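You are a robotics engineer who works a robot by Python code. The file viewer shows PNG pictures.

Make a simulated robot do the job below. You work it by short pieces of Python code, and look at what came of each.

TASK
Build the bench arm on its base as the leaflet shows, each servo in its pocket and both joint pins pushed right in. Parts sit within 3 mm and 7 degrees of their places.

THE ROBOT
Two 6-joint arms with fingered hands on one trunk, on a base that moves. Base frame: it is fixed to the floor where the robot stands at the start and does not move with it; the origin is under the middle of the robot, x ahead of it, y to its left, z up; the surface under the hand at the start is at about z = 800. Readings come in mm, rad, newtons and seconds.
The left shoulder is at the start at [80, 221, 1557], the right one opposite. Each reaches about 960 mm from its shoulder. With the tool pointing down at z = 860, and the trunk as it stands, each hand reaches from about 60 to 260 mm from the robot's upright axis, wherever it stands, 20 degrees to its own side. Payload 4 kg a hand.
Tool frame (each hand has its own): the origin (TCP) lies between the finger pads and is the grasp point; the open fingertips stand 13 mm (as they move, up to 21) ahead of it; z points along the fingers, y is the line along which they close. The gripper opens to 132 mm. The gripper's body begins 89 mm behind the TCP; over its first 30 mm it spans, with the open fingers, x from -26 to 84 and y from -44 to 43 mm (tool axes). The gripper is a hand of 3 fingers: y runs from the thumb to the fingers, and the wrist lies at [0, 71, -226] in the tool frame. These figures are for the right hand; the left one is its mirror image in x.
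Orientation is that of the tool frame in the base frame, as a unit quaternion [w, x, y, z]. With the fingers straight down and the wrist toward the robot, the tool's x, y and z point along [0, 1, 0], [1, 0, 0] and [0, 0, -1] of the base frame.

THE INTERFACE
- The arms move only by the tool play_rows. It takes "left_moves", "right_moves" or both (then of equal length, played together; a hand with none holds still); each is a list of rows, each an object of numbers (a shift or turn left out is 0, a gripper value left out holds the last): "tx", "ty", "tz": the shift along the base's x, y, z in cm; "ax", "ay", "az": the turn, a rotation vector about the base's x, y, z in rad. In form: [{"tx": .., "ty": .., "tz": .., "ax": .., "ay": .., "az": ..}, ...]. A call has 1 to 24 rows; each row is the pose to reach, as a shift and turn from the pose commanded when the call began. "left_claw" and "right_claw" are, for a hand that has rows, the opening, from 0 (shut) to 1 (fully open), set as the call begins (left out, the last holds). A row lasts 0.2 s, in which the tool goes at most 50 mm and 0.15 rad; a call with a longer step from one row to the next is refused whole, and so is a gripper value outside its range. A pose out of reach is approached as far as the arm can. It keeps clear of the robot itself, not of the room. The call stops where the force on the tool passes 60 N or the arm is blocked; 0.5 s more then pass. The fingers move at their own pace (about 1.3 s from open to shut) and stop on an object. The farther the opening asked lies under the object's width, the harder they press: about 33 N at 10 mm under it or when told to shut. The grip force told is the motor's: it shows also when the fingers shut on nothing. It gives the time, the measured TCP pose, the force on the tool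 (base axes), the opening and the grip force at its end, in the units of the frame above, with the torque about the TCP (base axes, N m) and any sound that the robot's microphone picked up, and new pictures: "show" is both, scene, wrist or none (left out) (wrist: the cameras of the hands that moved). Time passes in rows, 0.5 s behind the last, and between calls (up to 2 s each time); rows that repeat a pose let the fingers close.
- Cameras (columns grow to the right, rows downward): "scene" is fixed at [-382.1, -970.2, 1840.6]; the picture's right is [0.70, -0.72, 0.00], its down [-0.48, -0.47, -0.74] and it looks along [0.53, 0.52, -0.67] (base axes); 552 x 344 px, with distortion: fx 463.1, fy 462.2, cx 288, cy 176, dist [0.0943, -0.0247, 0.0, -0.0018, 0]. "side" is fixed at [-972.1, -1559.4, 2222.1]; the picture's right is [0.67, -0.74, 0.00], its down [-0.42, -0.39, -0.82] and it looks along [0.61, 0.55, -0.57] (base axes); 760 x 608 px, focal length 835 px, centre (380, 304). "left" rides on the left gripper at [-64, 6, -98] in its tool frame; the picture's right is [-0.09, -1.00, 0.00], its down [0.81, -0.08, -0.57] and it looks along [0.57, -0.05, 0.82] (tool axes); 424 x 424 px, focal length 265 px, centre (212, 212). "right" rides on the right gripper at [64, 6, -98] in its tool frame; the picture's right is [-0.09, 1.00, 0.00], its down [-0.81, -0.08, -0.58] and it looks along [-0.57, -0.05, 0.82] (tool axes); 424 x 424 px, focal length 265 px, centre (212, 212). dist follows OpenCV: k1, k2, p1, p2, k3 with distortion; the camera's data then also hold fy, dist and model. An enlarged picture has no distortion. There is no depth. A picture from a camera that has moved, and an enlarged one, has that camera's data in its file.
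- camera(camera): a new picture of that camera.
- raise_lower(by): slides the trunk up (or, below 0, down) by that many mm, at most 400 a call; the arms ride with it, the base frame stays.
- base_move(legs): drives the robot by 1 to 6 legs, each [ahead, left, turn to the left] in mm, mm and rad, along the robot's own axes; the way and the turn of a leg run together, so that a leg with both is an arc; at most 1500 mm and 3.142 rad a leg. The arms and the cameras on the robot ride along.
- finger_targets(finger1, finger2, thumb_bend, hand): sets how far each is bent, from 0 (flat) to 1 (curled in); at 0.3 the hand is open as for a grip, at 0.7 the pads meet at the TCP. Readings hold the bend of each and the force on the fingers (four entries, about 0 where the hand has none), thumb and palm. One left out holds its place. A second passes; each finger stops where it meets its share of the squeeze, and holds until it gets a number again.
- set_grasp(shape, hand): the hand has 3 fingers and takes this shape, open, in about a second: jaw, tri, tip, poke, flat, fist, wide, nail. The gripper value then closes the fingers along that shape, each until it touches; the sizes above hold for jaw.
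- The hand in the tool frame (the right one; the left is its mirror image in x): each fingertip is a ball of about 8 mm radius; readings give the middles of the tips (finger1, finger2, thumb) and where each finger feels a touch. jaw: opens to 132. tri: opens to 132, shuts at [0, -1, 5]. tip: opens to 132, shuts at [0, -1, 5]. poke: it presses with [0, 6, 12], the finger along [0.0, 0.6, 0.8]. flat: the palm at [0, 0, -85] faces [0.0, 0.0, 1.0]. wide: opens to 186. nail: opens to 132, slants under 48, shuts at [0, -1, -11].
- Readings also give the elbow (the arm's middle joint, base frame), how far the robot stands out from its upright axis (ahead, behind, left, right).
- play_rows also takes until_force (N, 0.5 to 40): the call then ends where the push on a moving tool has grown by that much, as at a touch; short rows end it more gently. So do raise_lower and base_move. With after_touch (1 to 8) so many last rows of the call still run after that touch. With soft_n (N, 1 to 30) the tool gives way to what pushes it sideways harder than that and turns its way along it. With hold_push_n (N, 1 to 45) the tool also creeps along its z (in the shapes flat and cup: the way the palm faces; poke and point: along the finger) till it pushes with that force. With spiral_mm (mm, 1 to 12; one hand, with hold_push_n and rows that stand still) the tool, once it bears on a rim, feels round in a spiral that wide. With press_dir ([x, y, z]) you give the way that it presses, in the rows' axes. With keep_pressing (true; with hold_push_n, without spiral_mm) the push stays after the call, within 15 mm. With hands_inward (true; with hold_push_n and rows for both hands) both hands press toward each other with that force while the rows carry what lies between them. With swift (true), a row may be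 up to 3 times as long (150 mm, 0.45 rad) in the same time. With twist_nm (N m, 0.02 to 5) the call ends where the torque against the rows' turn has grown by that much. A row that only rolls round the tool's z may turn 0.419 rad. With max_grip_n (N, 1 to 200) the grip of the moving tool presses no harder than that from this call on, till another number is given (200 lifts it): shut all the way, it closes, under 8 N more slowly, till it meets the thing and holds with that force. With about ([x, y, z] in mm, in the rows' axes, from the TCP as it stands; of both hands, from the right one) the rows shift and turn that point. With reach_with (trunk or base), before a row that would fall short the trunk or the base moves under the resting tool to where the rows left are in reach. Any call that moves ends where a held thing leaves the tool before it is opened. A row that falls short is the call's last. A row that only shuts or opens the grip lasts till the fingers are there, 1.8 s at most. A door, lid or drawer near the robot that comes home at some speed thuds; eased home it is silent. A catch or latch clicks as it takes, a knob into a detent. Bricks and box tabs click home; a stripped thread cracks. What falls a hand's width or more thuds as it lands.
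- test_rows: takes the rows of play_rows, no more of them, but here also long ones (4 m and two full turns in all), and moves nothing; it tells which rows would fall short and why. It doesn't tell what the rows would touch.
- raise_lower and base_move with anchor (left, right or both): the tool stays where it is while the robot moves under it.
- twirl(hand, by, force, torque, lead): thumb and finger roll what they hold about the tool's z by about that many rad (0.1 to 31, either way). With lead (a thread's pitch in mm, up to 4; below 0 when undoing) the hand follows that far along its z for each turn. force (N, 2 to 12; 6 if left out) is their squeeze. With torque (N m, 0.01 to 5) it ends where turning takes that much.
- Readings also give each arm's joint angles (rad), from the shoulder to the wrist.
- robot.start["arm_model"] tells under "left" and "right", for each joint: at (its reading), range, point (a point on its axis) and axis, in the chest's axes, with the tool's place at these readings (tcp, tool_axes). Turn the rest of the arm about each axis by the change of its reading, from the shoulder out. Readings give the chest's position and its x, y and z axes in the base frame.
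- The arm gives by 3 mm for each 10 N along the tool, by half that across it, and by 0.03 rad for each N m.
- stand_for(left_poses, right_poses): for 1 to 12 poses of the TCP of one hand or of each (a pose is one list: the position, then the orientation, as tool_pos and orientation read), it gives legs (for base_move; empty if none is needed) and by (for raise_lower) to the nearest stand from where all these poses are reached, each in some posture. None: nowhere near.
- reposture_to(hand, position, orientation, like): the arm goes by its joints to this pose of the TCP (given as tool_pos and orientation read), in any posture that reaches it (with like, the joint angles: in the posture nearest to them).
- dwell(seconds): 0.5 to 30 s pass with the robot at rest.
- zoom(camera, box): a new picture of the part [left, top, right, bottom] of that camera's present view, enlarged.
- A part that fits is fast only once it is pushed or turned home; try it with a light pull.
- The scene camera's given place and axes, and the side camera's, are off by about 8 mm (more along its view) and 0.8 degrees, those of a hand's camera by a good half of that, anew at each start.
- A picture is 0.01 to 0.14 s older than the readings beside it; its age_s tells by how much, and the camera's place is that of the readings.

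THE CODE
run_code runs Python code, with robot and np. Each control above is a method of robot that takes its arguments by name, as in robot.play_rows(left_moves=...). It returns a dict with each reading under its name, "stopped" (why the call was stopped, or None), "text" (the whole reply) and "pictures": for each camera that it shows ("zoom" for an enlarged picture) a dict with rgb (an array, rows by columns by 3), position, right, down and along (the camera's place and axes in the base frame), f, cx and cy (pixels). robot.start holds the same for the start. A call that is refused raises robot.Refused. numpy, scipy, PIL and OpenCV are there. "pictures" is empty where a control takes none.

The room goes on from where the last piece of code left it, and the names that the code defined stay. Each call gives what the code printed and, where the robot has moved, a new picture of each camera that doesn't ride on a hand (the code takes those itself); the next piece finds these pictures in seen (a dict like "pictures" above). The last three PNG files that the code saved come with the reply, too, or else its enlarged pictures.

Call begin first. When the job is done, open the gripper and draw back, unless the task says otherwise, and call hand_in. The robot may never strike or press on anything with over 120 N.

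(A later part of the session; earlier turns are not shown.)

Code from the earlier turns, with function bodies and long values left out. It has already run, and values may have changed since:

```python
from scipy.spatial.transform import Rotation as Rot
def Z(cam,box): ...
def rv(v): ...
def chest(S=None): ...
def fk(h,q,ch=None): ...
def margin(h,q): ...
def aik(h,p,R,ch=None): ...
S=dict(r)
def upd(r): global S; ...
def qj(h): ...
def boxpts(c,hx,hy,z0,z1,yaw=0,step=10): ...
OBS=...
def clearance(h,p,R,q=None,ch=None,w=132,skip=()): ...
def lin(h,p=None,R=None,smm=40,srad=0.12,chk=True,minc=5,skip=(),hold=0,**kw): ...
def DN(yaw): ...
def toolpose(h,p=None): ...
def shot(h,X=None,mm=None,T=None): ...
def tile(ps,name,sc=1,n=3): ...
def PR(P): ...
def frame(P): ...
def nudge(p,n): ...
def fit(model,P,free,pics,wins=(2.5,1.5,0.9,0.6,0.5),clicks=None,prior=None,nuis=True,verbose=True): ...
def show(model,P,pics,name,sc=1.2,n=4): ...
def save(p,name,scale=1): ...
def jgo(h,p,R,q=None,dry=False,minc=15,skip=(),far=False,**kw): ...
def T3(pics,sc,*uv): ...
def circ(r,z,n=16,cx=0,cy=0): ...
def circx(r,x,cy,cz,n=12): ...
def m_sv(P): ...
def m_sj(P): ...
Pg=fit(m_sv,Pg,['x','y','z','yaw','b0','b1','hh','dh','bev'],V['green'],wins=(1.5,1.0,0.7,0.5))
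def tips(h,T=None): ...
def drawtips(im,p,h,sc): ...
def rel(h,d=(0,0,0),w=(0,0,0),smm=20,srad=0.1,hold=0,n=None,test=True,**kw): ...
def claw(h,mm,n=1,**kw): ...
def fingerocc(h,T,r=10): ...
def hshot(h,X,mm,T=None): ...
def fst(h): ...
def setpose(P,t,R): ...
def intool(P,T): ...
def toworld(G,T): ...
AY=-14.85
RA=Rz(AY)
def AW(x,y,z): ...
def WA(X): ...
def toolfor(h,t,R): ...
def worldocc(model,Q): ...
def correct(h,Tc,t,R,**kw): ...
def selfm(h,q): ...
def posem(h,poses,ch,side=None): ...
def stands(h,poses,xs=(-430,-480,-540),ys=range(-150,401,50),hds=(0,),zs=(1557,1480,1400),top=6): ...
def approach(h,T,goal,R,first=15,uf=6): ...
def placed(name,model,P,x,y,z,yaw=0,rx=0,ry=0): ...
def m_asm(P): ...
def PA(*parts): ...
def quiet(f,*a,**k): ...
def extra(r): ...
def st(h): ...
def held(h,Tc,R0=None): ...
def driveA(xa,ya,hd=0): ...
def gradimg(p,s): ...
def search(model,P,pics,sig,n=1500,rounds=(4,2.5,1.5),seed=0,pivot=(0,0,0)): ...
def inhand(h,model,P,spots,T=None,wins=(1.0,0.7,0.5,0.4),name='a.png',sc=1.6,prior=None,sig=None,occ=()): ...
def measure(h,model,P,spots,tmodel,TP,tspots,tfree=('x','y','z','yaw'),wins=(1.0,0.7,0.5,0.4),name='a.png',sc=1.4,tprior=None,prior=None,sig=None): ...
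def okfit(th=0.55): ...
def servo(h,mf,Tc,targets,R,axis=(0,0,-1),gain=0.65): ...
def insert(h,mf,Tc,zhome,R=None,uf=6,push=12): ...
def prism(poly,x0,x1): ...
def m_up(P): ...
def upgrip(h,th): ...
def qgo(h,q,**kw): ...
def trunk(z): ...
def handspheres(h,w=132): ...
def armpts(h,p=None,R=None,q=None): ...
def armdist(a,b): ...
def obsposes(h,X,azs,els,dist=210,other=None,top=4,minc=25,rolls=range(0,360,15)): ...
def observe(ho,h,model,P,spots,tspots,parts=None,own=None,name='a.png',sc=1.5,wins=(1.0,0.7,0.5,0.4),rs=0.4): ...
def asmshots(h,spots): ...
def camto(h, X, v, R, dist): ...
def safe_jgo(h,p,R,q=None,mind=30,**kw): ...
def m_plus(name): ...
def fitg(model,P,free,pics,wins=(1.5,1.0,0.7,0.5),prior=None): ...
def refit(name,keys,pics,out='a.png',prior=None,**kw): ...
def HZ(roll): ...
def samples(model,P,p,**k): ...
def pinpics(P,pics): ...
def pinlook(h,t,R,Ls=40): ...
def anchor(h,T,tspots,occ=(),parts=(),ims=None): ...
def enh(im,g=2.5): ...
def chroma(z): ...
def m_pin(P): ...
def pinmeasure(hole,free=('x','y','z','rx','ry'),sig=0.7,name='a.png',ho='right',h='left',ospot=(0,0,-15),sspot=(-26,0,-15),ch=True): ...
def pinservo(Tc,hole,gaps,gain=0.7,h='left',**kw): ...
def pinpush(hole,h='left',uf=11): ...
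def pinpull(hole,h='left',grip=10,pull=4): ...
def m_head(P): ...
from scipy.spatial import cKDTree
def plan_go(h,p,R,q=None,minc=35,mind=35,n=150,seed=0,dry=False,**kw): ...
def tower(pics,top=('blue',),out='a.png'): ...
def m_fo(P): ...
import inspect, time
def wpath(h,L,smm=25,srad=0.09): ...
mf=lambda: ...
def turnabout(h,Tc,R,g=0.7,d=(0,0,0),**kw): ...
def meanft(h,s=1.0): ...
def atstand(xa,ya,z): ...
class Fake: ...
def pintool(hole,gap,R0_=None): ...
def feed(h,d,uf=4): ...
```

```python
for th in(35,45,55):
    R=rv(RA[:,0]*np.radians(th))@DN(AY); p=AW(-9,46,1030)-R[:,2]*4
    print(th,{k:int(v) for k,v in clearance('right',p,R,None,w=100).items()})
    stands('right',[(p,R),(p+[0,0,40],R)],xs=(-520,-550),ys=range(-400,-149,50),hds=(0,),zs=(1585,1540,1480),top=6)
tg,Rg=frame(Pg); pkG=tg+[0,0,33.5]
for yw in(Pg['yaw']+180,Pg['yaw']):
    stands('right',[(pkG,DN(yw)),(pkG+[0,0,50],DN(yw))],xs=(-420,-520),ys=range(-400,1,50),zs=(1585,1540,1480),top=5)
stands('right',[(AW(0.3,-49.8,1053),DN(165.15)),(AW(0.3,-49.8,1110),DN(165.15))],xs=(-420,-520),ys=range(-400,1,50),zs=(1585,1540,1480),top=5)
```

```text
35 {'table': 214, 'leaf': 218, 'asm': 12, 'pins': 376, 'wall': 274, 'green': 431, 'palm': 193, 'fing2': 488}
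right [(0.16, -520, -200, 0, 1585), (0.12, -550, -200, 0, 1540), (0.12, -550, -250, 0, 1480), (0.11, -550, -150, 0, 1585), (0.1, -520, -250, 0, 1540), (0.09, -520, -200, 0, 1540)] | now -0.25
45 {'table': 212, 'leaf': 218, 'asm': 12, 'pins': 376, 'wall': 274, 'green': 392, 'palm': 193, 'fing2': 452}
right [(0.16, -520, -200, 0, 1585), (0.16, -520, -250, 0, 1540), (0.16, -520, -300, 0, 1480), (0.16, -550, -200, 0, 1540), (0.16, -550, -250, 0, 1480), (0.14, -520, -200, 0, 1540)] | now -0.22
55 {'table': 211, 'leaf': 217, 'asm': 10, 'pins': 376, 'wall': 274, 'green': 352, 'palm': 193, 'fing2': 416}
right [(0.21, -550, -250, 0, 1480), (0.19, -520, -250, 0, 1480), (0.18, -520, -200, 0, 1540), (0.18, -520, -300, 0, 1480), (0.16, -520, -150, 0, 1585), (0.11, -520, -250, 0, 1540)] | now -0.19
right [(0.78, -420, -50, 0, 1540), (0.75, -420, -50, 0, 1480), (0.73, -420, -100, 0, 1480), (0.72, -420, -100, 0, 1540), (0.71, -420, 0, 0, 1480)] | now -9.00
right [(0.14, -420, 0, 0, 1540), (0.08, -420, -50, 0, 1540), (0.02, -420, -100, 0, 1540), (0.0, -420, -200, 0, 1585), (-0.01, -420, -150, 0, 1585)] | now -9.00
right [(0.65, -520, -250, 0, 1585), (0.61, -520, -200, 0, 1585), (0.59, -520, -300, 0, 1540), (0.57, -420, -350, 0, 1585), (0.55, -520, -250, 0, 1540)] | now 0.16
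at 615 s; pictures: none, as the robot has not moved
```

```python
OBS['asm']=np.vstack([OBS['asm'],boxpts(AW(-36,46,0),10,8,1022,1038,yaw=AY)])
placed('pin2',m_head,{},-26.2,46,1030)
rel('left',RA@[-50,0,0],smm=20); rel('right',[0,0,25],smm=15)
driveA(-538,-220); trunk(1550); st('left'); st('right')
RS=rv(RA[:,0]*np.radians(45))@DN(AY); pS=AW(-9,46,1030)-RS[:,2]*4
m,Qs=posem('right',[(pS,RS),(pS-RS[:,2]*45+[0,0,15],RS)],chest()); print(m,Qs)
for q,p in zip(Qs,(pS,pS-RS[:,2]*45+[0,0,15])): print(armdist(armpts('right',p,RS,q),armpts('left')),clearance('right',p,RS,q,w=100))
print(WA(armpts('right',pS,RS,Qs[0])[0][-16:]).round(0))
```

```text
robot (array([-218.32, -328.17]), np.float64(-15.391306041401537)) [-211.8, -328.7, -0.266] None
A [-538.45 -222.11    0.  ]
chest [-213.6, -328.3, 1551.6]
left pos [ 161.1 -414.3 1008.8] A [-149.63 -208.12 1008.8 ] yaw -113.7 z [0.957, -0.285, 0.045] F_A [ 0.64 -0.45  0.8 ] T [0.04, -0.02, 0.01] w 24.6 gf 0.0 q [-1.25 -0.34  0.    1.67 -0.99 -1.38  1.3 ]
right pos [ 222.  -519.2 1119.2] A [ -63.88 -293.91 1119.2 ] yaw 152.0 z [-0.022, 0.209, -0.978] F_A [ 0.81 -0.72  0.8 ] T [-0.01, 0.02, 0.03] w 54.8 gf 0.1 q [-0.35  0.07  0.    2.13 -0.18 -1.62 -2.57]
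0.041806593109061374 [array([-0.57,  0.81,  0.  ,  0.49,  0.93, -1.68,  0.17]), array([-0.52,  0.65,  0.  ,  0.91,  0.97, -1.87,  0.37])]
164.9383833333519 {'table': 212.80761184457492, 'leaf': 218.35276182197413, 'asm': 12.221363715593796, 'pins': 376.11815587915913, 'wall': 274.8250080140454, 'green': 392.30415423793426, 'palm': 193.88797776106725, 'fing2': 452.22509928555394}
148.6813999385401 {'table': 259.6274169979695, 'leaf': 239.8052299678054, 'asm': 22.63731003261828, 'pins': 428.2268764639745, 'wall': 274.8375715467228, 'green': 408.51491441915715, 'palm': 248.3233752469024, 'fing2': 472.626109271641}
[[-209. -286. 1320.]
 [-170. -262. 1302.]
 [-132. -238. 1284.]
 [ -93. -213. 1265.]
 [ -54. -189. 1247.]
 [ -16. -165. 1229.]
 [  23. -141. 1210.]
 [  62. -117. 1192.]
 [-461. -443. 1552.]
 [-425. -421. 1519.]
 [-389. -398. 1486.]
 [-353. -376. 1453.]
 [-317. -353. 1420.]
 [-281. -331. 1386.]
 [-245. -308. 1353.]
 [-209. -286. 1320.]]
at 621 s; pictures: scene, side
```

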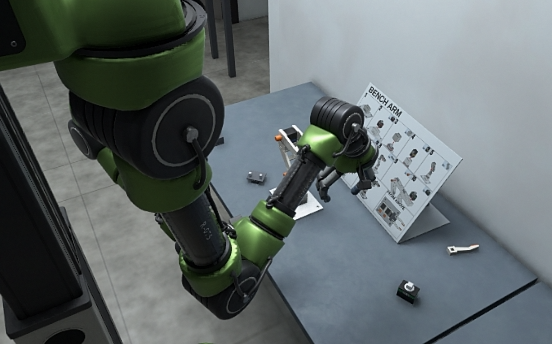

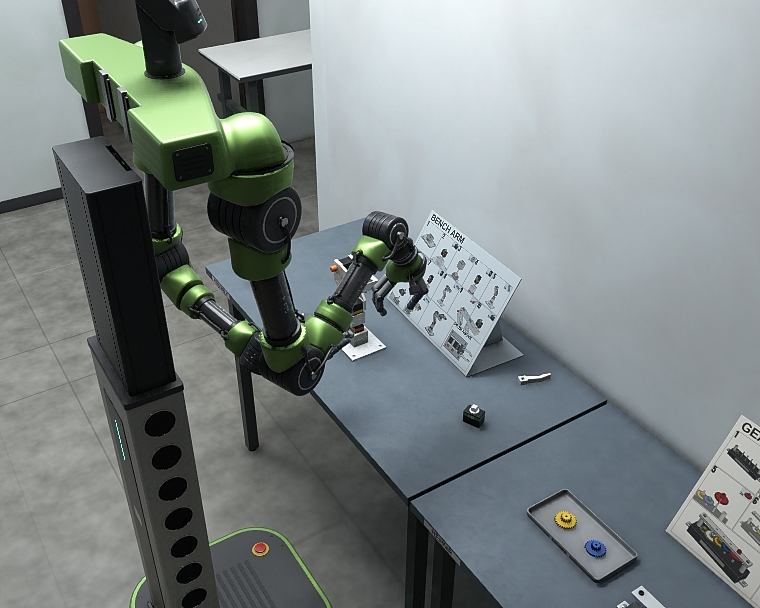

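```python
trunk(1530)
pre=pS-RS[:,2]*40+[0,0,10]
m,Qs=posem('right',[(pS,RS),(pre,RS)],chest()); print(m,Qs)
oth=[armpts('right',p,RS,q) for q,p in zip(Qs,(pS,pre))]
ob=obsposes('left',AW(-35,46,1030),azs=(-90,-70,-50,-30),els=(0,15,30),dist=240,other=oth,top=8,minc=35)
```

```text
chest [-214.2, -328.7, 1528.0]
0.1190428662590417 [array([-0.57,  0.76,  0.  ,  0.66,  0.95, -1.75,  0.27]), array([-0.53,  0.66,  0.  ,  0.95,  0.98, -1.89,  0.41])]
az -70 el 30 roll 180 m 0.48 cl 101 arm 94 [ 0.78 -0.12  0.    2.09  0.99 -1.29  2.49] [ -70.33  148.14 1088.57]
az -90 el 30 roll 165 m 0.47 cl 87 arm 97 [ 0.74  0.12  0.    1.84  1.08 -1.53  2.4 ] [ -33.52  154.13 1088.46]
az -50 el 15 roll 180 m 0.41 cl 108 arm 91 [ 0.9  -0.38  0.    2.11  1.17 -0.96  2.5 ] [-110.54  138.67 1058.59]
az -70 el 15 roll 165 m 0.52 cl 103 arm 94 [ 0.9  -0.08  0.    1.87  1.21 -1.31  2.48] [ -74.5   158.87 1058.49]
az -90 el 0 roll 120 m 0.40 cl 91 arm 96 [ 0.81  0.33  0.    1.24  1.21 -1.58  2.6 ] [ -34.78  168.87 1026.27]
az -70 el 30 roll 195 m 0.53 cl 102 arm 94 [ 0.85 -0.16  0.    2.04  1.25 -1.3   2.15] [ -69.49  148.15 1089.05]
az -90 el 15 roll 135 m 0.38 cl 87 arm 97 [ 0.77  0.23  0.    1.58  1.07 -1.57  2.62] [ -34.5   165.65 1058.22]
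az -90 el 15 roll 150 m 0.46 cl 88 arm 97 [ 0.82  0.19  0.    1.56  1.28 -1.55  2.37] [ -33.56  165.58 1058.47]
at 622 s; pictures: scene, side
```

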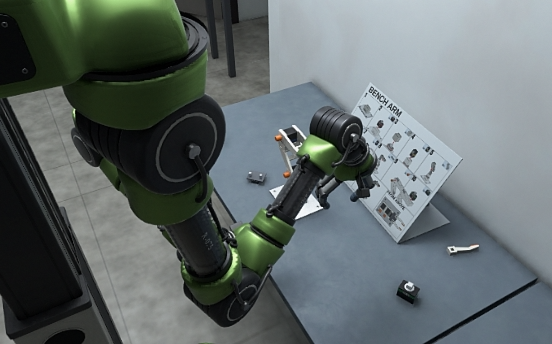

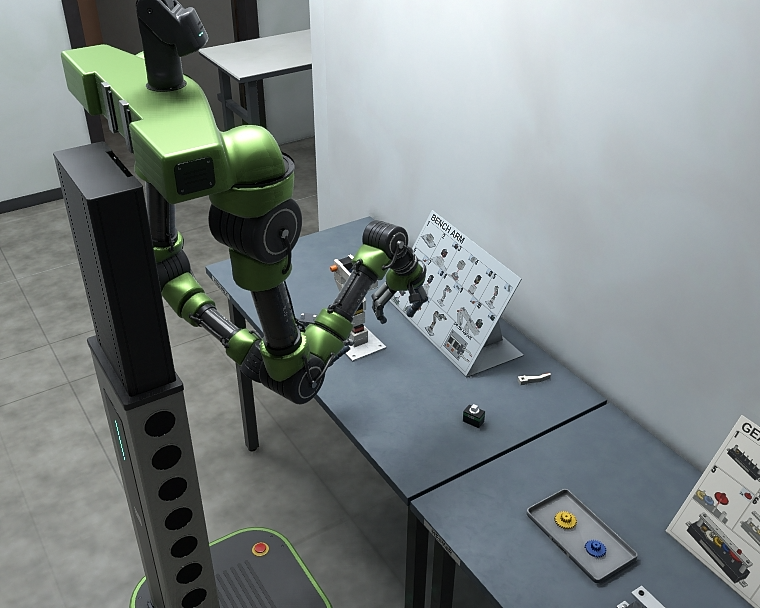

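```python
def mkcl(h,minc,mind,w=None):
    o='left' if h=='right' else 'right'; ao=armpts(o); tree=cKDTree(np.vstack(list(OBS.values()))); Hs=handspheres(h,w or S[h+'_gripper_width']); tt=np.linspace(0,1,8)[:,None]
    def cl(qq):
        pp,RR,pts=fk(h,qq); c=np.vstack([Hs[:,:3]@RR.T+pp+[3,0,-1.5],pts[3]*(1-tt)+pts[5]*tt,pts[1]*(1-tt)+pts[3]*tt]); rad=np.r_[Hs[:,3],[55]*8,[65]*8]
        return min((tree.query(c)[0]-rad).min()-minc,(c[:,2]-rad).min()-800-minc,armdist((c,rad),ao)-mind,(selfm(h,qq)+0.02)*200,(margin(h,qq)-0.03)*200,(qq[3]-0.4)*200,(-qq[5]-0.25)*200,(np.linalg.norm((pp-chest()[0])[:2])-330))
    return cl
def rrt(h,q,minc=35,mind=35,seed=0,n=2500,w=None):
    q0=qj(h); q=np.array(q,float); cl=mkcl(h,minc,mind,w); c0,c1=cl(q0),cl(q); rng=np.random.default_rng(seed)
    def ok(x): 
        fl=0
        if c0<0 and np.abs(x-q0).max()<0.3: fl=min(fl,c0-2)
        if c1<0 and np.abs(x-q).max()<0.3: fl=min(fl,c1-2)
        return cl(x)>=fl
    def seg(a,b): return all(ok(a+(b-a)*t) for t in np.linspace(0,1,max(3,int(np.abs(b-a).max()/0.05)))[1:])
    if seg(q0,q): return [q]
    lo=np.minimum(q0,q)-[.6,.5,0,.5,.7,.5,.6]; hi=np.maximum(q0,q)+[.6,.5,0,.5,.7,.5,.6]
    Ta,Tb=[(q0,-1)],[(q,-1)]
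    def ext(T,x,step=0.35):
        i=int(np.argmin([np.linalg.norm(a-x) for a,_ in T])); a=T[i][0]; d=np.linalg.norm(x-a); b=x if d<step else a+(x-a)*step/d
        if seg(a,b): T.append((b,i)); return 2 if d<step else 1
        return 0
    for k in range(n):
        A_,B_=(Ta,Tb) if k%2 else (Tb,Ta)
        if ext(A_,rng.uniform(lo,hi)):
            r=1
            while r==1: r=ext(B_,A_[-1][0])
            if r==2: break
    else: raise Exception('rrt failed')
    def back(T):
        i=len(T)-1; L=[]
        while i>=0: L.append(T[i][0]); i=T[i][1]
        return L
    P=back(Ta)[::-1]+back(Tb)[1:]
    for it in range(2):
        out=[P[0]]; i=0
        while i<len(P)-1:
            j=len(P)-1
            while j>i+1 and not seg(P[i],P[j]): j-=1
            out.append(P[j]); i=j
        P=out
    return P[1:]
def rgo(h,p,R,q=None,dry=False,minc=35,mind=35,seed=0,**kw):
    p=np.array(p,float); q0=qj(h)
    if q is None: q=min([s for s in aik(h,p,R)[:2] if margin(h,s)>0.02 and s[5]<0],key=lambda s:np.abs(s-q0).sum())
    P=rrt(h,q,minc,mind,seed)
    for v in P: print('  via',v,WA(fk(h,v)[0]).round(0))
    if dry: return P
    return follow(h,P,p,R,**kw)
def follow(h,P,p,R,**kw):
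    for v in P[:-1]:
        r=quiet(qgo,h,v,far=True,minc=5,**kw); print(quiet.out.strip()[:230]); assert not r['stopped'] and 'short' not in r['text']
    r=quiet(jgo,h,p,R,q=P[-1],far=True,minc=5,**kw); print(quiet.out.strip()[:230]); assert not r['stopped'] and 'short' not in r['text']
    upd(robot.dwell(seconds=0.5)); return r
o=ob[0]; t0=time.time(); P=rgo('left',o[8],o[9],q=o[7],dry=True,minc=45); print(time.time()-t0)
```

```text
via [ 0.46 -0.36  0.    1.91  0.62 -1.23  2.  ] [-179.   68.  894.]
  via [ 0.74 -0.19  0.    2.07  0.76 -1.3   2.25] [-111.  169. 1019.]
  via [ 0.78 -0.12  0.    2.09  0.99 -1.29  2.49] [ -69.  148. 1089.]
0.5149385929107666
at 622 s; pictures: none, as the robot has not moved
```

```python
def bestpath(h,q,minc=50,mind=35,seeds=range(6)):
    best=None
    for s in seeds:
        try: P=rrt(h,q,minc,mind,s,n=800)
        except Exception as e: continue
        L=np.sum(np.linalg.norm(np.diff(np.vstack([qj(h)]+P),axis=0),axis=1))+0.15*len(P)
        if best is None or L<best[0]: best=(L,P)
    if best is None: raise Exception('no path')
    for v in best[1]: print('  via',v,WA(fk(h,v)[0]).round(0))
    return best[1]
P=bestpath('left',o[7],minc=60)
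follow('left',P,o[8],o[9]); st('left')
claw('left',100)
ZE0=hshot('left',AW(-15,46,1030),90); tile([shot('left'),ZE0],'a.png',1.5)
```

```text
via [ 0.58 -0.32  0.    1.95  0.48 -1.3   2.42] [-205.   95.  911.]
  via [ 0.78 -0.12  0.    2.09  0.99 -1.29  2.49] [ -69.  148. 1089.]
path n 31 margin 0.58 jump 0.08 qend [ 0.57 -0.32  0.    1.94  0.49 -1.29  2.42] {'table': 61, 'leaf': 314, 'asm': 62, 'pins': 247, 'wall': 490, 'green': 315, 'palm': 107, 'fing2': 472}
path n 7 margin 0.48 jump 0.08 qend [ 0.78 -0.12  0.    2.09  0.99 -1.29  2.49] {'table': 117, 'leaf': 335, 'asm': 68, 'pins': 250, 'wall': 424, 'green': 551, 'palm': 109, 'fing2': 637}
left pos [ 331.3  -89.3 1086.6] A [ -68.41  149.65 1086.6 ] yaw 165.3 z [0.307, -0.429, -0.85] F_A [ 0.42 -0.41 -0.8 ] T [-0.01, 0.01, -0.04] w 24.6 gf 0.1 q [ 0.79 -0.13  0.    2.09  1.   -1.29  2.48]
at 634 s; pictures: scene, side, a.png
```

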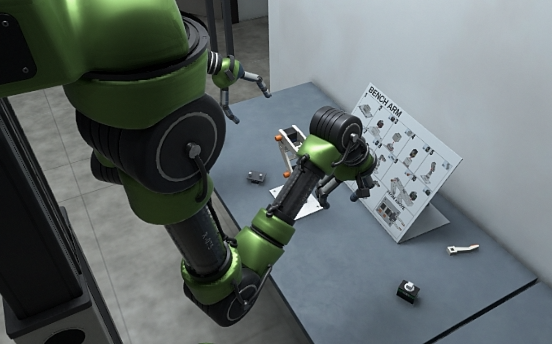

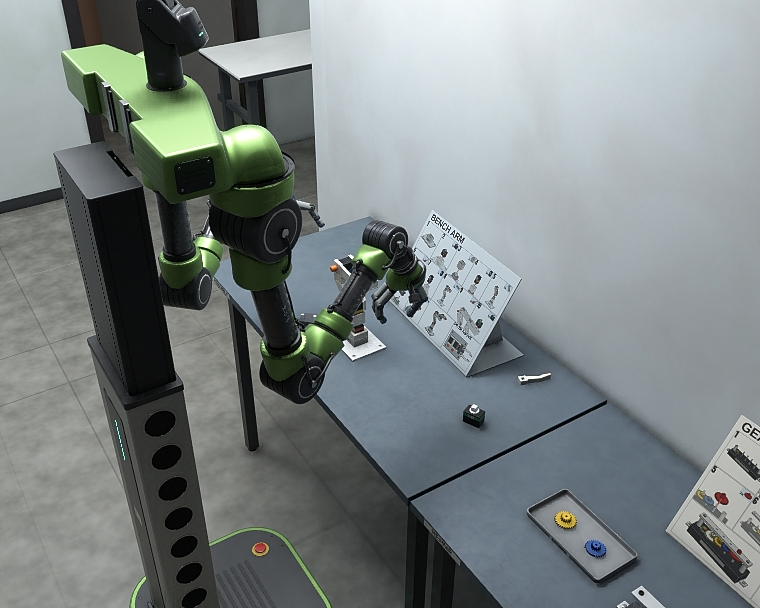

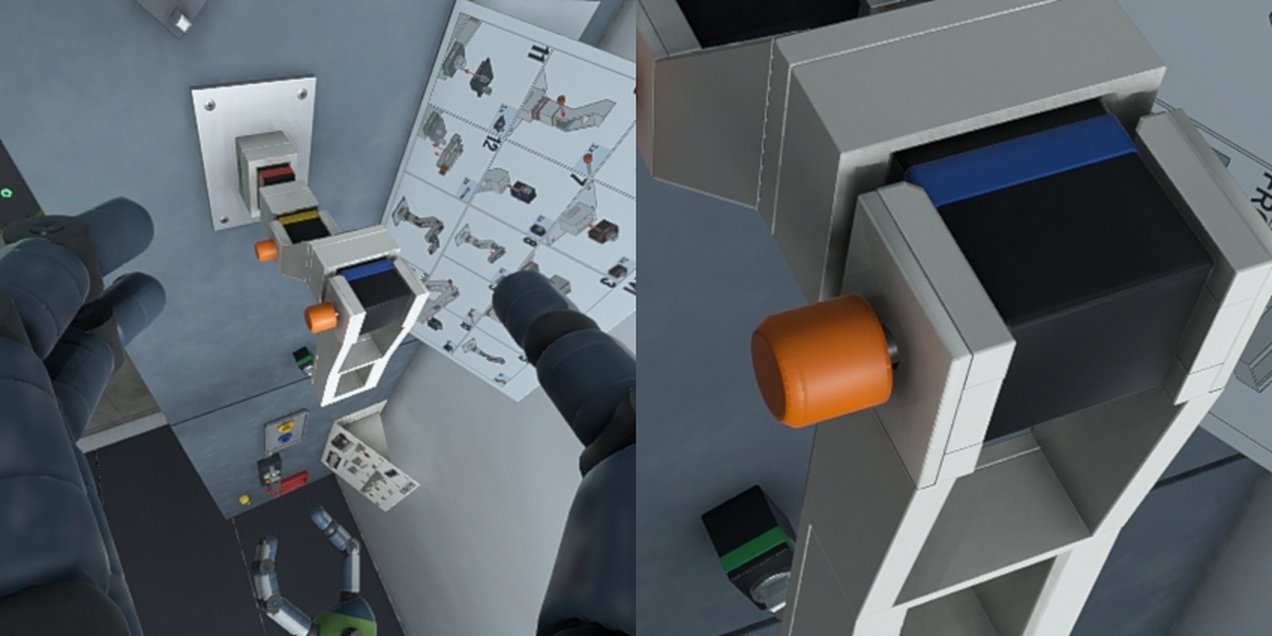

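```python
claw('right',105)
P=bestpath('right',Qs[1],minc=35); follow('right',P,pre,RS); st('right')
T=toolpose('right'); ims=[]; Ta=anchor('right',T,[((0,40,1030),100)],ims=ims); print(WA(Ta[0]),WA(T[0]))
tile(ims+[shot('right'),shot('left')],'a.png',1.3)
```

```text
via [-0.5   0.57  0.    1.42  0.67 -1.76 -0.47] [  40.   21. 1213.]
  via [-0.53  0.66  0.    0.95  0.98 -1.89  0.41] [  -9.   16. 1072.]
path n 20 margin 0.25 jump 0.11 qend [-0.49  0.57  0.    1.41  0.67 -1.75 -0.48] {'table': 272, 'leaf': 272, 'asm': 54, 'pins': 488, 'wall': 299, 'green': 266, 'palm': 327, 'fing2': 388}
path n 11 margin 0.12 jump 0.08 qend [-0.53  0.65  0.    0.96  0.98 -1.89  0.41] {'table': 251, 'leaf': 233, 'asm': 19, 'pins': 420, 'wall': 274, 'green': 399, 'palm': 239, 'fing2': 467}
right pos [ 351.4 -236.9 1071.7] A [ -11.15   12.13 1071.7 ] yaw -14.7 z [0.183, 0.682, -0.709] F_A [ 1.11 -1.05 -0.2 ] T [0.0, 0.03, -0.03] w 104.3 gf 0.1 q [-0.53  0.62  0.    1.02  0.98 -1.9   0.43]
x=-0.84±0.03 y=0.15±0.05 z=-1.44±0.12 yaw=0.08±0.05 | inl ['532/796'] | nuis max 0.0
[  -9.51   12.5  1072.48] [ -10.36   12.64 1071.03]
at 643 s; pictures: scene, side, a.png
```

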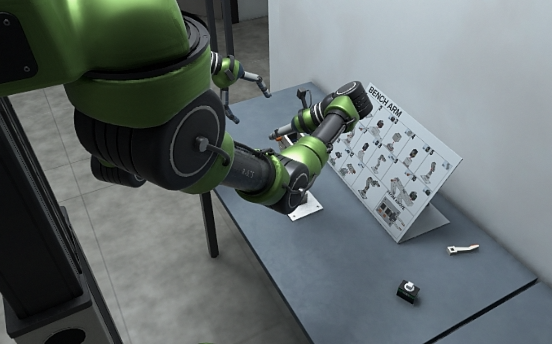

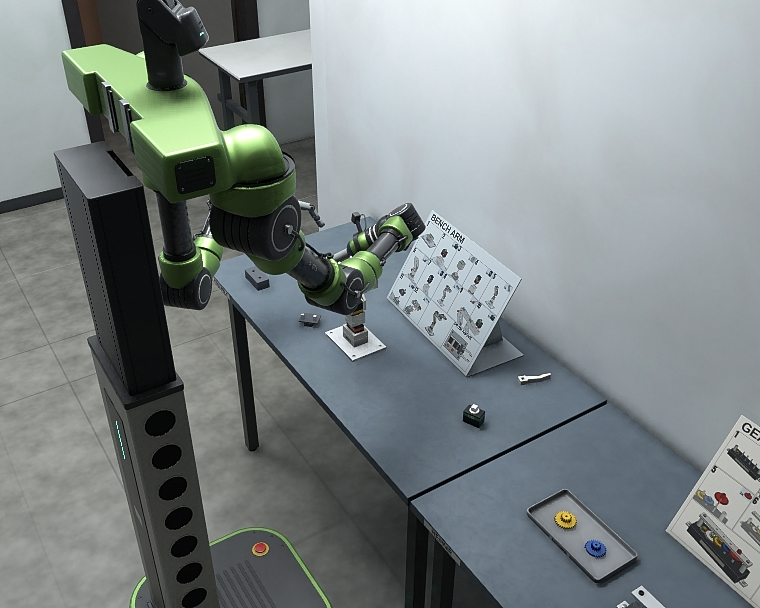

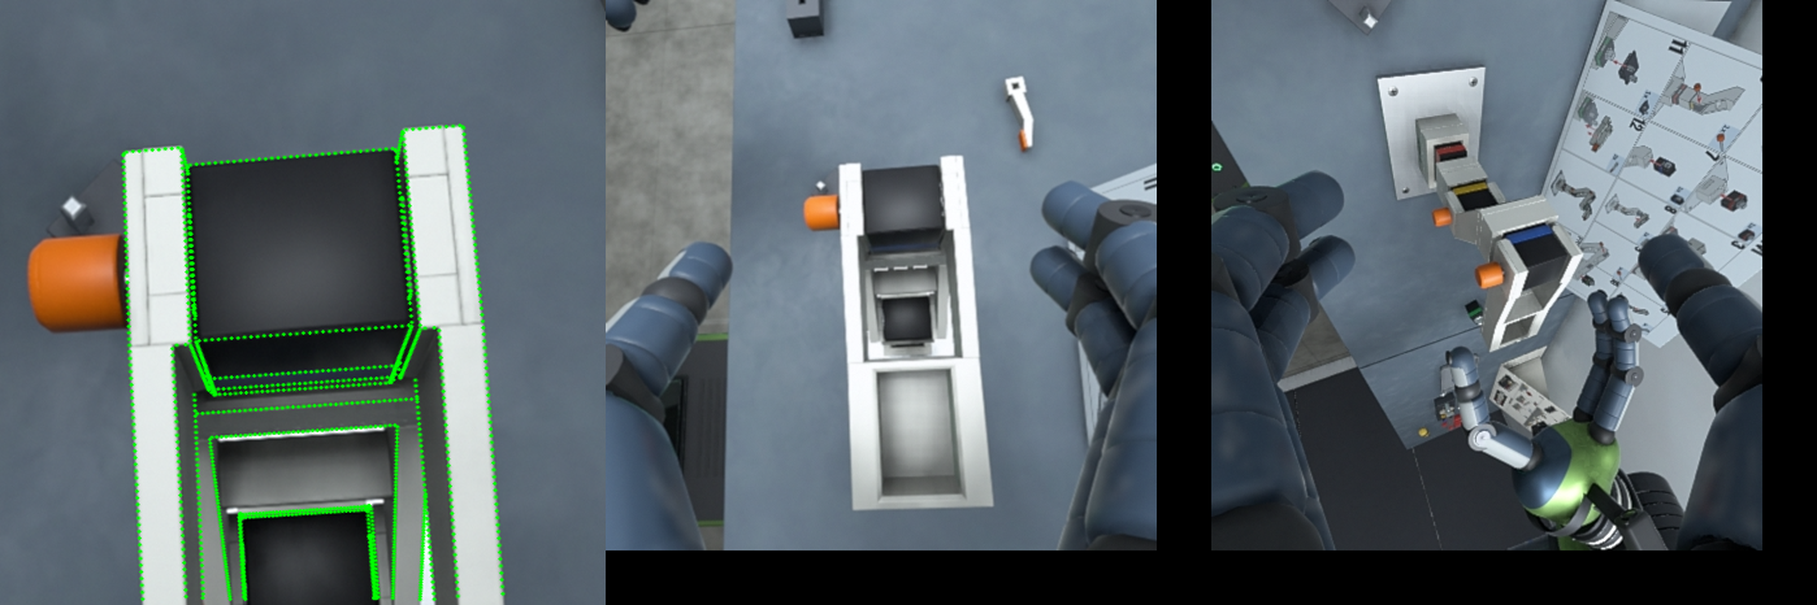

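```python
goal=AW(-8.0,46,1030)-RS[:,2]*4
rel('right',goal-Ta[0],Rot.from_matrix(RS@Ta[1].T).as_rotvec(),smm=5,until_force=3,hold=2); st('right')
claw('right',80,2)
T=toolpose('right'); ims=[]; Ta=anchor('right',T,[((0,40,1030),100)],ims=ims); print(WA(Ta[0]),WA(tips('right',Ta)))
tile(ims+[shot('right'),hshot('left',AW(-10,46,1030),120)],'a.png',1.3)
```

```text
right pos [ 361.7 -207.5 1030.6] A [  -8.73   43.19 1030.6 ] yaw -15.0 z [0.181, 0.684, -0.707] F_A [-0.07 -0.12 -0.2 ] T [0.01, -0.02, 0.0] w 104.3 gf 0.1 q [-0.57  0.72  0.    0.72  0.95 -1.76  0.29]
x=-0.76±0.03 y=-0.46±0.03 z=-1.19±0.09 yaw=-0.01±0.05 | inl ['540/824'] | nuis max 0.0
[  -8.06   43.3  1031.78] [[  39.28   55.12 1036.54]
 [  39.79   37.8  1019.35]
 [ -57.26   46.69 1029.21]]
at 647 s; pictures: scene, side, a.png
```

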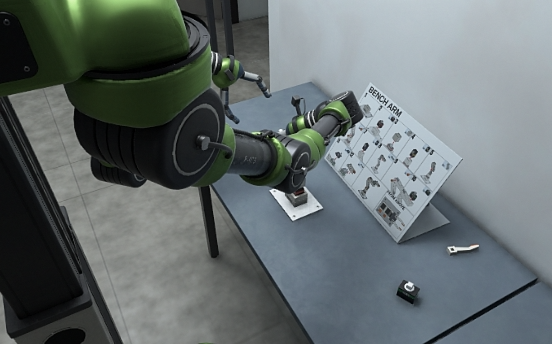

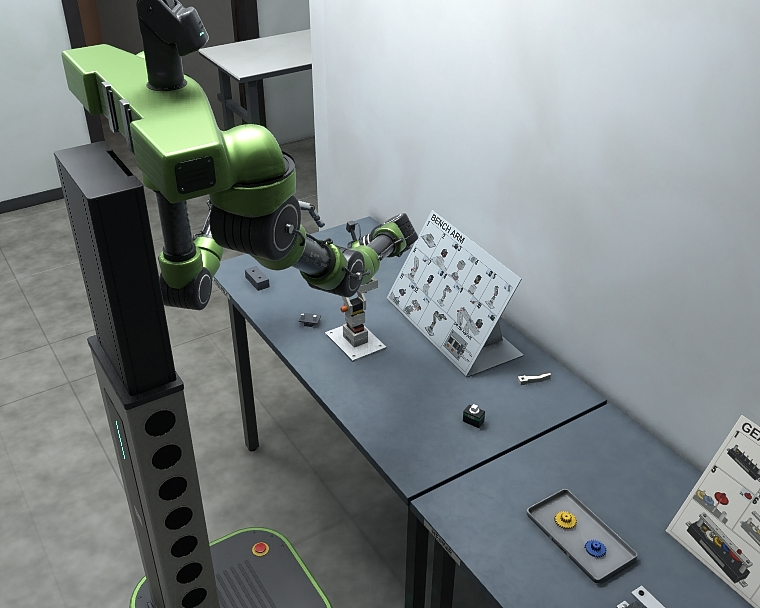

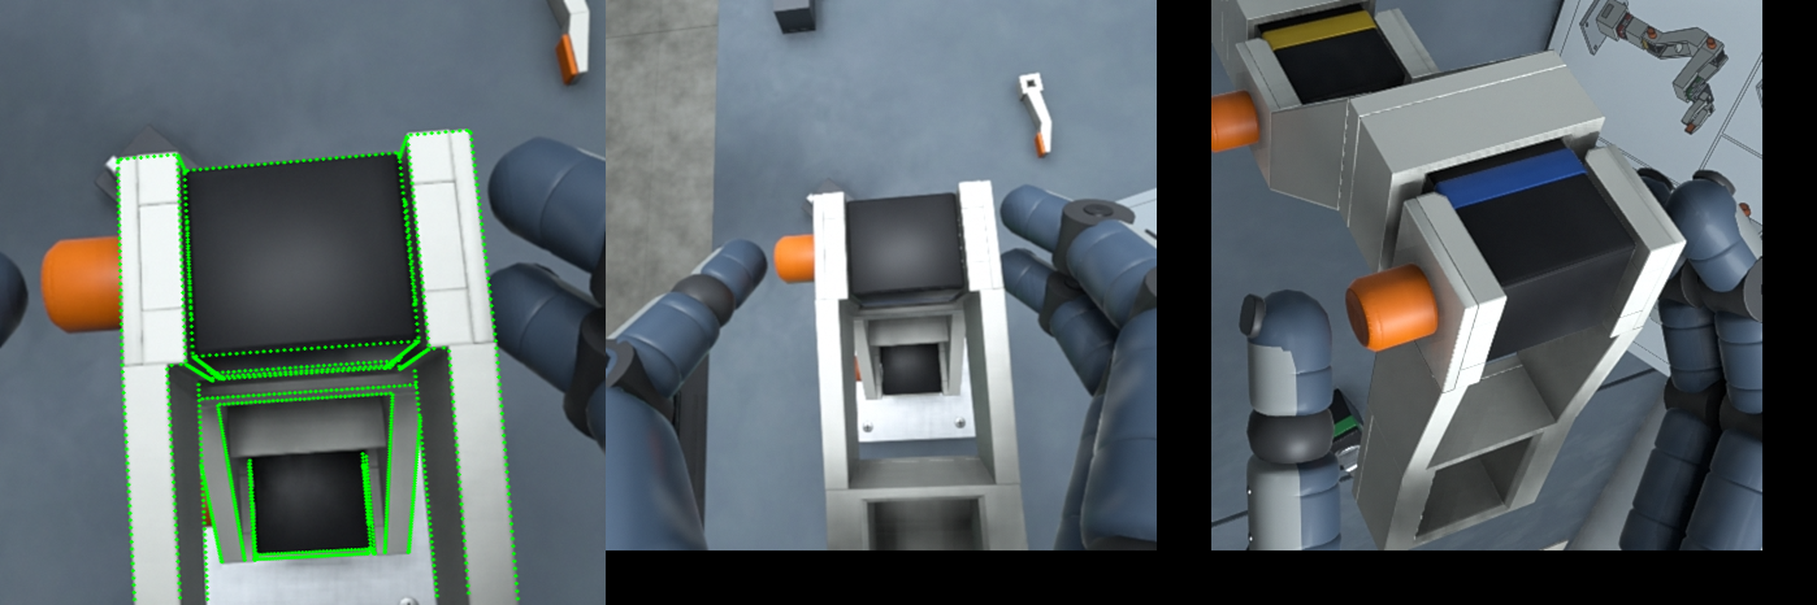

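```python
rel('right',RA@[1.2,-0.3,1.2],hold=2)
r=claw('right',0,1,max_grip_n=5); claw('right',0,3); fst('right'); meanft('right'); zq1=hshot('left',AW(-15,46,1030),90)
r=claw('right',0,3,max_grip_n=12); fst('right'); meanft('right')
r=claw('right',0,4,max_grip_n=22); fst('right'); meanft('right'); zq2=hshot('left',AW(-15,46,1030),90)
tile([ZE0,zq1,zq2],'a.png',1.45)
```

```text
fingers [2.4, 2.2, 0.0, 0.1, 4.9, 0.0] [[12.3, 39.9, 5.3], [-12.5, 40.4, 5.0], [-0.3, -41.3, 4.1]] w 64.2 gf 5.1 F [-0.4, 0.5, -0.5]
  meanF_A [-0.21 -0.14 -0.28] T_A [0.005, -0.019, -0.01]
  fingers [6.0, 5.6, 0.0, 0.1, 11.7, 0.0] [[11.6, 39.6, 5.6], [-12.5, 40.4, 5.0], [0.2, -40.1, 4.0]] w 62.5 gf 11.8 F [-0.5, 0.2, -0.6]
  meanF_A [-0.77 -0.18 -0.36] T_A [0.009, 0.044, -0.02]
  fingers [11.3, 11.3, 0.0, 0.0, 23.0, 0.0] [[11.8, 39.3, 5.5], [-12.0, 38.9, 5.8], [-0.4, -39.5, 3.7]] w 61.8 gf 22.1 F [-1.3, -0.2, 0.5]
  meanF_A [-0.32 -0.09 -0.13] T_A [-0.008, 0.029, -0.03]
at 660 s; pictures: scene, side, a.png
```

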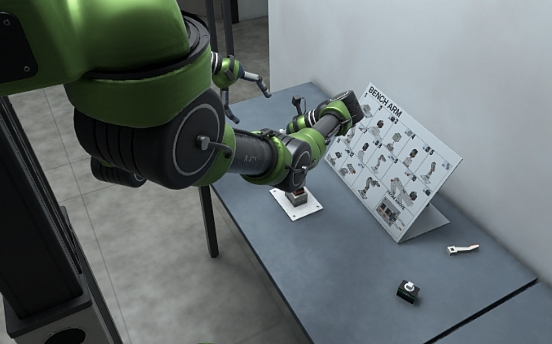

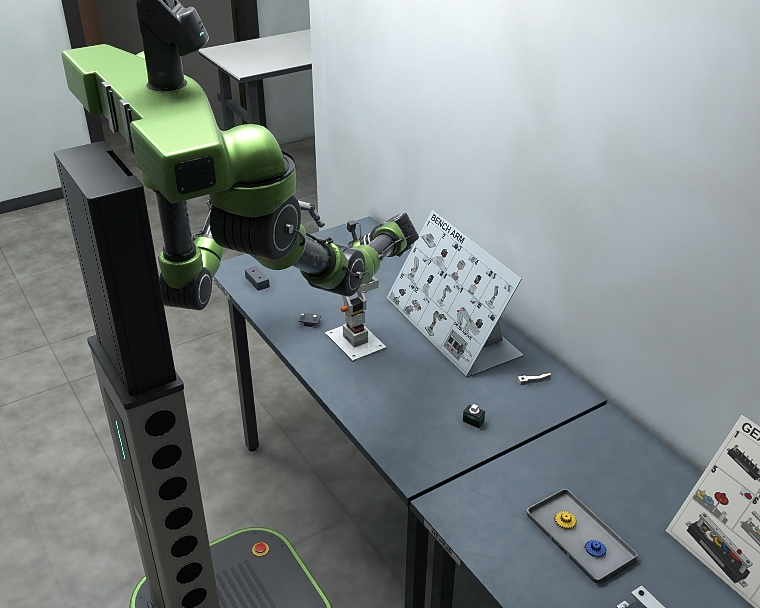

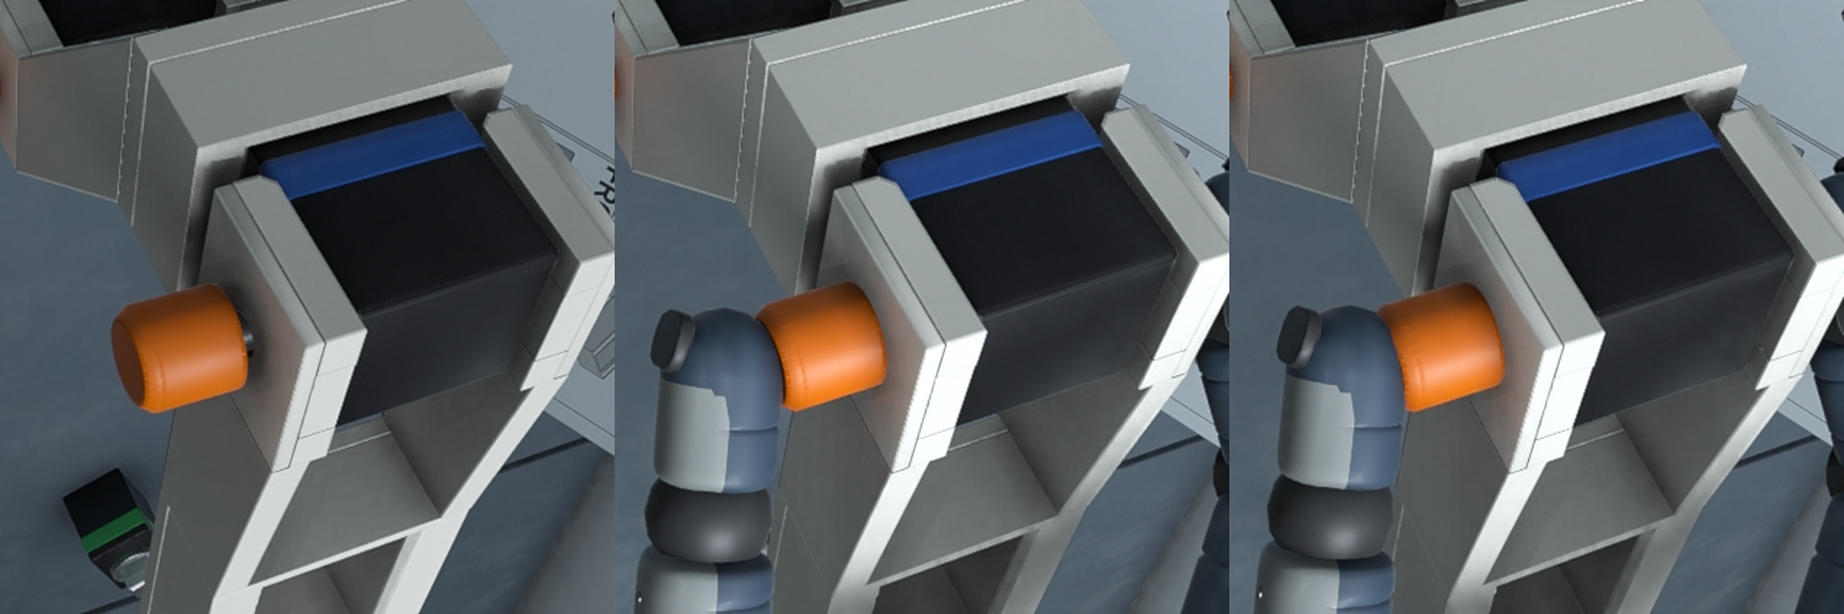

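```python
claw('right',100,2); meanft('right')
lin('right',pre,RS,smm=10,minc=5,hold=1); st('right')
zq3=hshot('left',AW(-15,46,1030),90); zr=hshot('right',AW(-10,46,1030),100)
tile([zq3,zr,hshot('left',AW(-15,0,924),90)],'a.png',1.45)
print(WA(pkG))
for xa,ya,z in[(-538,-222,1530),(-450,-130,1530),(-450,-130,1570),(-480,-130,1550),(-520,-160,1500),(-420,-130,1570)]:
    ch=atstand(xa,ya,z)
    print(xa,ya,z,posem('right',[(pkG,DN(Pg['yaw']+180)),(pkG+[0,0,50],DN(Pg['yaw']+180))],ch),posem('right',[(AW(0.3,-49.8,1053),DN(165.15)),(AW(0.3,-49.8,1110),DN(165.15))],ch))
```

```text
meanF_A [0.   0.11 0.23] T_A [0.017, 0.015, 0.01]
right pos [ 356.  -234.8 1071.4] A [  -7.24   15.34 1071.4 ] yaw -15.0 z [0.181, 0.684, -0.707] F_A [ 0.2  -0.36  0.  ] T [0.02, 0.01, -0.01] w 99.5 gf 0.1 q [-0.53  0.63  0.    1.    0.99 -1.89  0.43]
[  77.75 -436.71  831.76]
-538 -222 1530 (np.float64(0.48280203538192845), [array([ 0.05,  0.31,  0.  ,  0.98,  0.46, -0.7 ,  2.42]), array([ 0.05,  0.26,  0.  ,  1.21,  0.39, -0.86,  2.52])]) (np.float64(0.5361815416478901), [array([-0.79,  0.5 ,  0.  ,  1.35, -0.49, -1.34, -2.36]), array([-0.79,  0.54,  0.  ,  1.46, -0.48, -1.47, -2.43])])
-450 -130 1530 (np.float64(0.6859477811895638), [array([ 0.29,  0.09,  0.  ,  1.29,  0.57, -0.89,  2.18]), array([ 0.29,  0.05,  0.  ,  1.47,  0.51, -1.02,  2.28])]) (np.float64(0.38396335629760103), [array([-0.79,  0.16,  0.  ,  1.84, -0.48, -1.48, -2.44]), array([-0.79,  0.22,  0.  ,  1.94, -0.48, -1.62, -2.51])])
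-450 -130 1570 (np.float64(0.5735312620789892), [array([ 0.29,  0.13,  0.  ,  1.1 ,  0.64, -0.77,  2.08]), array([ 0.29,  0.08,  0.  ,  1.33,  0.56, -0.91,  2.21])]) (np.float64(0.483358659139987), [array([-0.79,  0.13,  0.  ,  1.76, -0.48, -1.38, -2.39]), array([-0.79,  0.18,  0.  ,  1.88, -0.48, -1.52, -2.46])])
-480 -130 1550 (np.float64(0.5979789973050982), [array([ 0.27,  0.2 ,  0.  ,  1.09,  0.61, -0.8 ,  2.14]), array([ 0.27,  0.15,  0.  ,  1.3 ,  0.53, -0.94,  2.25])]) (np.float64(0.4703117026933459), [array([-0.74,  0.2 ,  0.  ,  1.73, -0.46, -1.4 , -2.45]), array([-0.74,  0.25,  0.  ,  1.84, -0.45, -1.54, -2.52])])
-520 -160 1500 (np.float64(0.5849243434797531), [array([ 0.18,  0.24,  0.  ,  1.17,  0.49, -0.87,  2.33]), array([ 0.18,  0.22,  0.  ,  1.36,  0.44, -1.01,  2.42])]) (np.float64(0.4119822421196877), [array([-0.73,  0.37,  0.  ,  1.64, -0.45, -1.46, -2.49]), array([-0.73,  0.43,  0.  ,  1.73, -0.45, -1.6 , -2.55])])
-420 -130 1570 (np.float64(0.6025003567955871), [array([ 0.31,  0.05,  0.  ,  1.21,  0.64, -0.8 ,  2.07]), array([ 0.31, -0.  ,  0.  ,  1.42,  0.56, -0.94,  2.19])]) (np.float64(0.4480137295196853), [array([-0.84,  0.08,  0.  ,  1.83, -0.51, -1.42, -2.35]), array([-0.84,  0.13,  0.  ,  1.94, -0.5 , -1.56, -2.43])])
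at 666 s; pictures: scene, side, a.png
```

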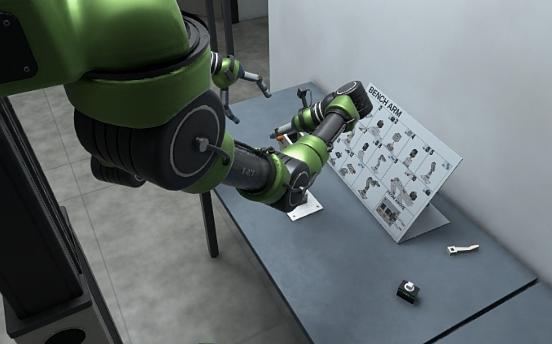

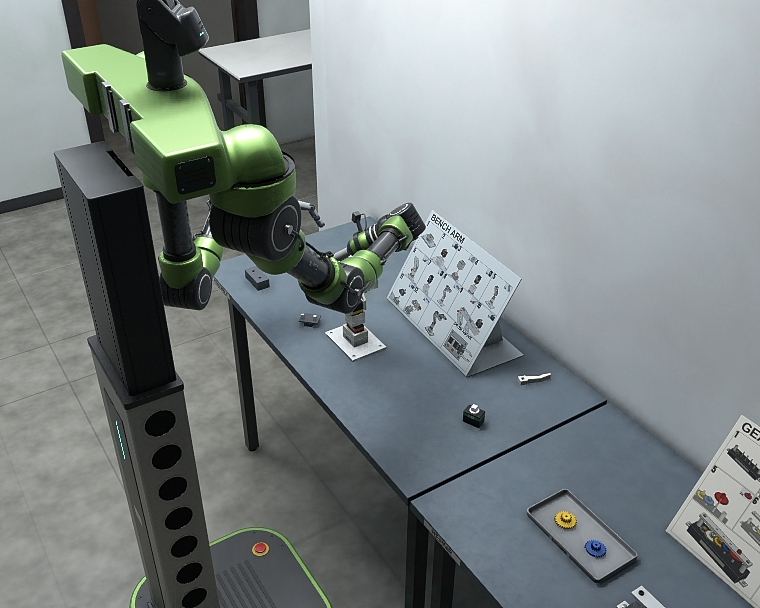

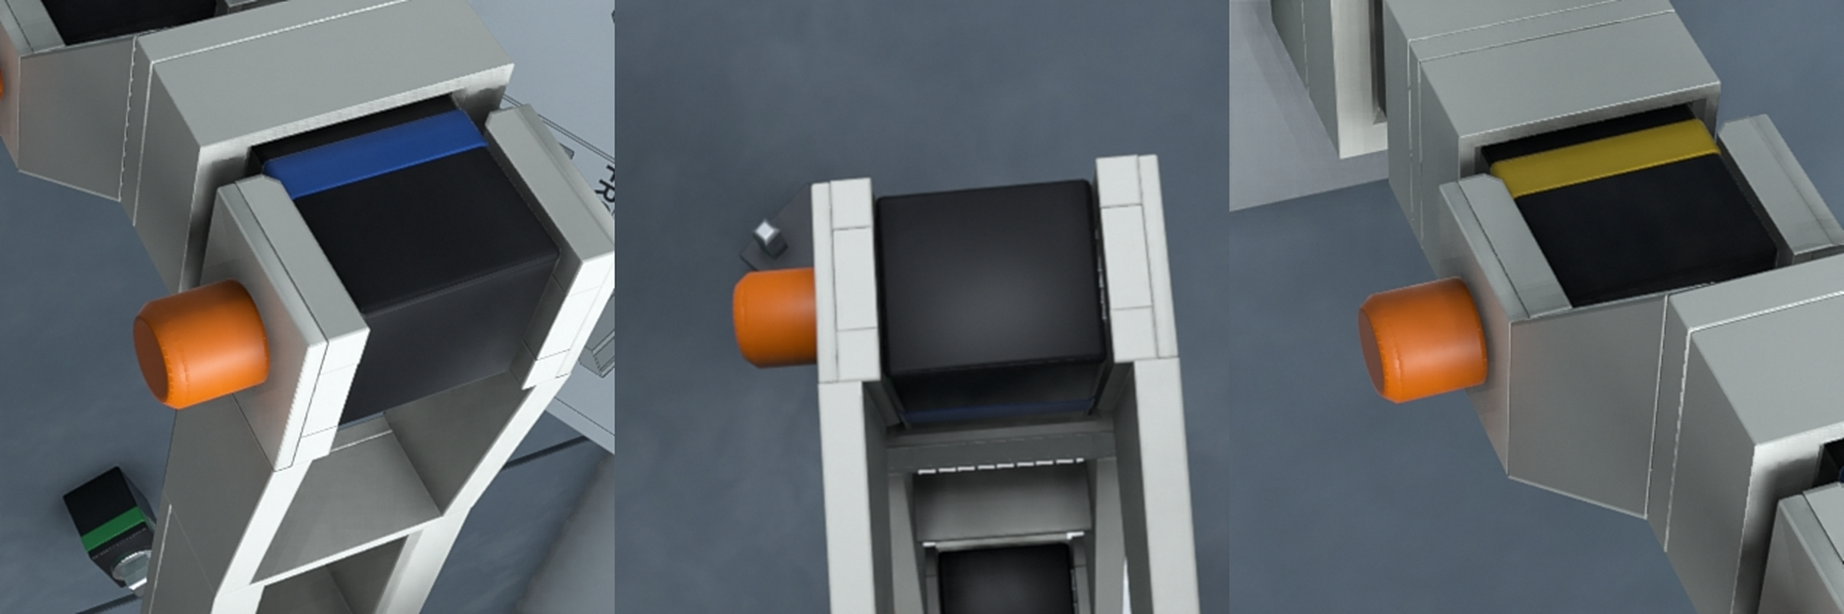

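```python
lin('right',pre+[0,-20,30],rv(RA[:,1]*np.radians(-8))@RS,smm=15,minc=10)
RpG=DN(Pg['yaw']+180); m,Qs=posem('right',[(pkG+[0,0,55],RpG)],chest()); print(m,Qs)
claw('right',58)
P=bestpath('right',Qs[0],minc=30); follow('right',P,pkG+[0,0,55],RpG); st('right')
T=toolpose('right'); zg=[hshot('right',tg+[0,0,28],85,T)]
Q=dict(Pg); Q.pop('_N',None); Q=search(m_sv,Q,zg,dict(x=1.5,y=1.5,yaw=1),n=400)
Q=fit(m_sv,Q,['x','y','z','yaw'],zg,wins=(1.5,1,.7,.5),nuis=False,prior=dict(z=(799,0.7))); show(m_sv,Q,zg,'a.png',1.5,2)
```

```text
0.4775859429948288 [array([ 0.04,  0.27,  0.  ,  1.22,  0.39, -0.88,  2.52])]
  via [-0.43  0.55  0.    1.34  0.77 -1.74  1.04] [  84.  -93. 1096.]
  via [ 0.04  0.27  0.    1.22  0.39 -0.88  2.52] [  79. -436.  887.]
path n 7 margin 0.09 jump 0.09 qend [-0.43  0.55  0.    1.32  0.77 -1.73  1.03] {'table': 277, 'leaf': 185, 'asm': 31, 'pins': 459, 'wall': 262, 'green': 366, 'palm': 274, 'fing2': 405}
path n 20 margin 0.32 jump 0.08 qend [ 0.04  0.27  0.    1.22  0.39 -0.88  2.52] {'table': 73, 'leaf': 93, 'asm': 44, 'pins': 534, 'wall': 215, 'green': 29, 'palm': 319, 'fing2': 160}
right pos [ 321.7 -691.5  885.2] A [  76.65 -434.9   885.2 ] yaw -171.1 z [0.002, -0.004, -1.0] F_A [-0.39  0.31 -0.5 ] T [-0.03, -0.01, 0.01] w 57.7 gf 0.0 q [ 0.04  0.25  0.    1.25  0.38 -0.89  2.53]
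x=321.58±0.03 y=-692.08±0.07 z=798.46±0.21 yaw=8.62±0.12 | inl ['276/307'] | nuis max 0.0
at 677 s; pictures: scene, side, a.png
```

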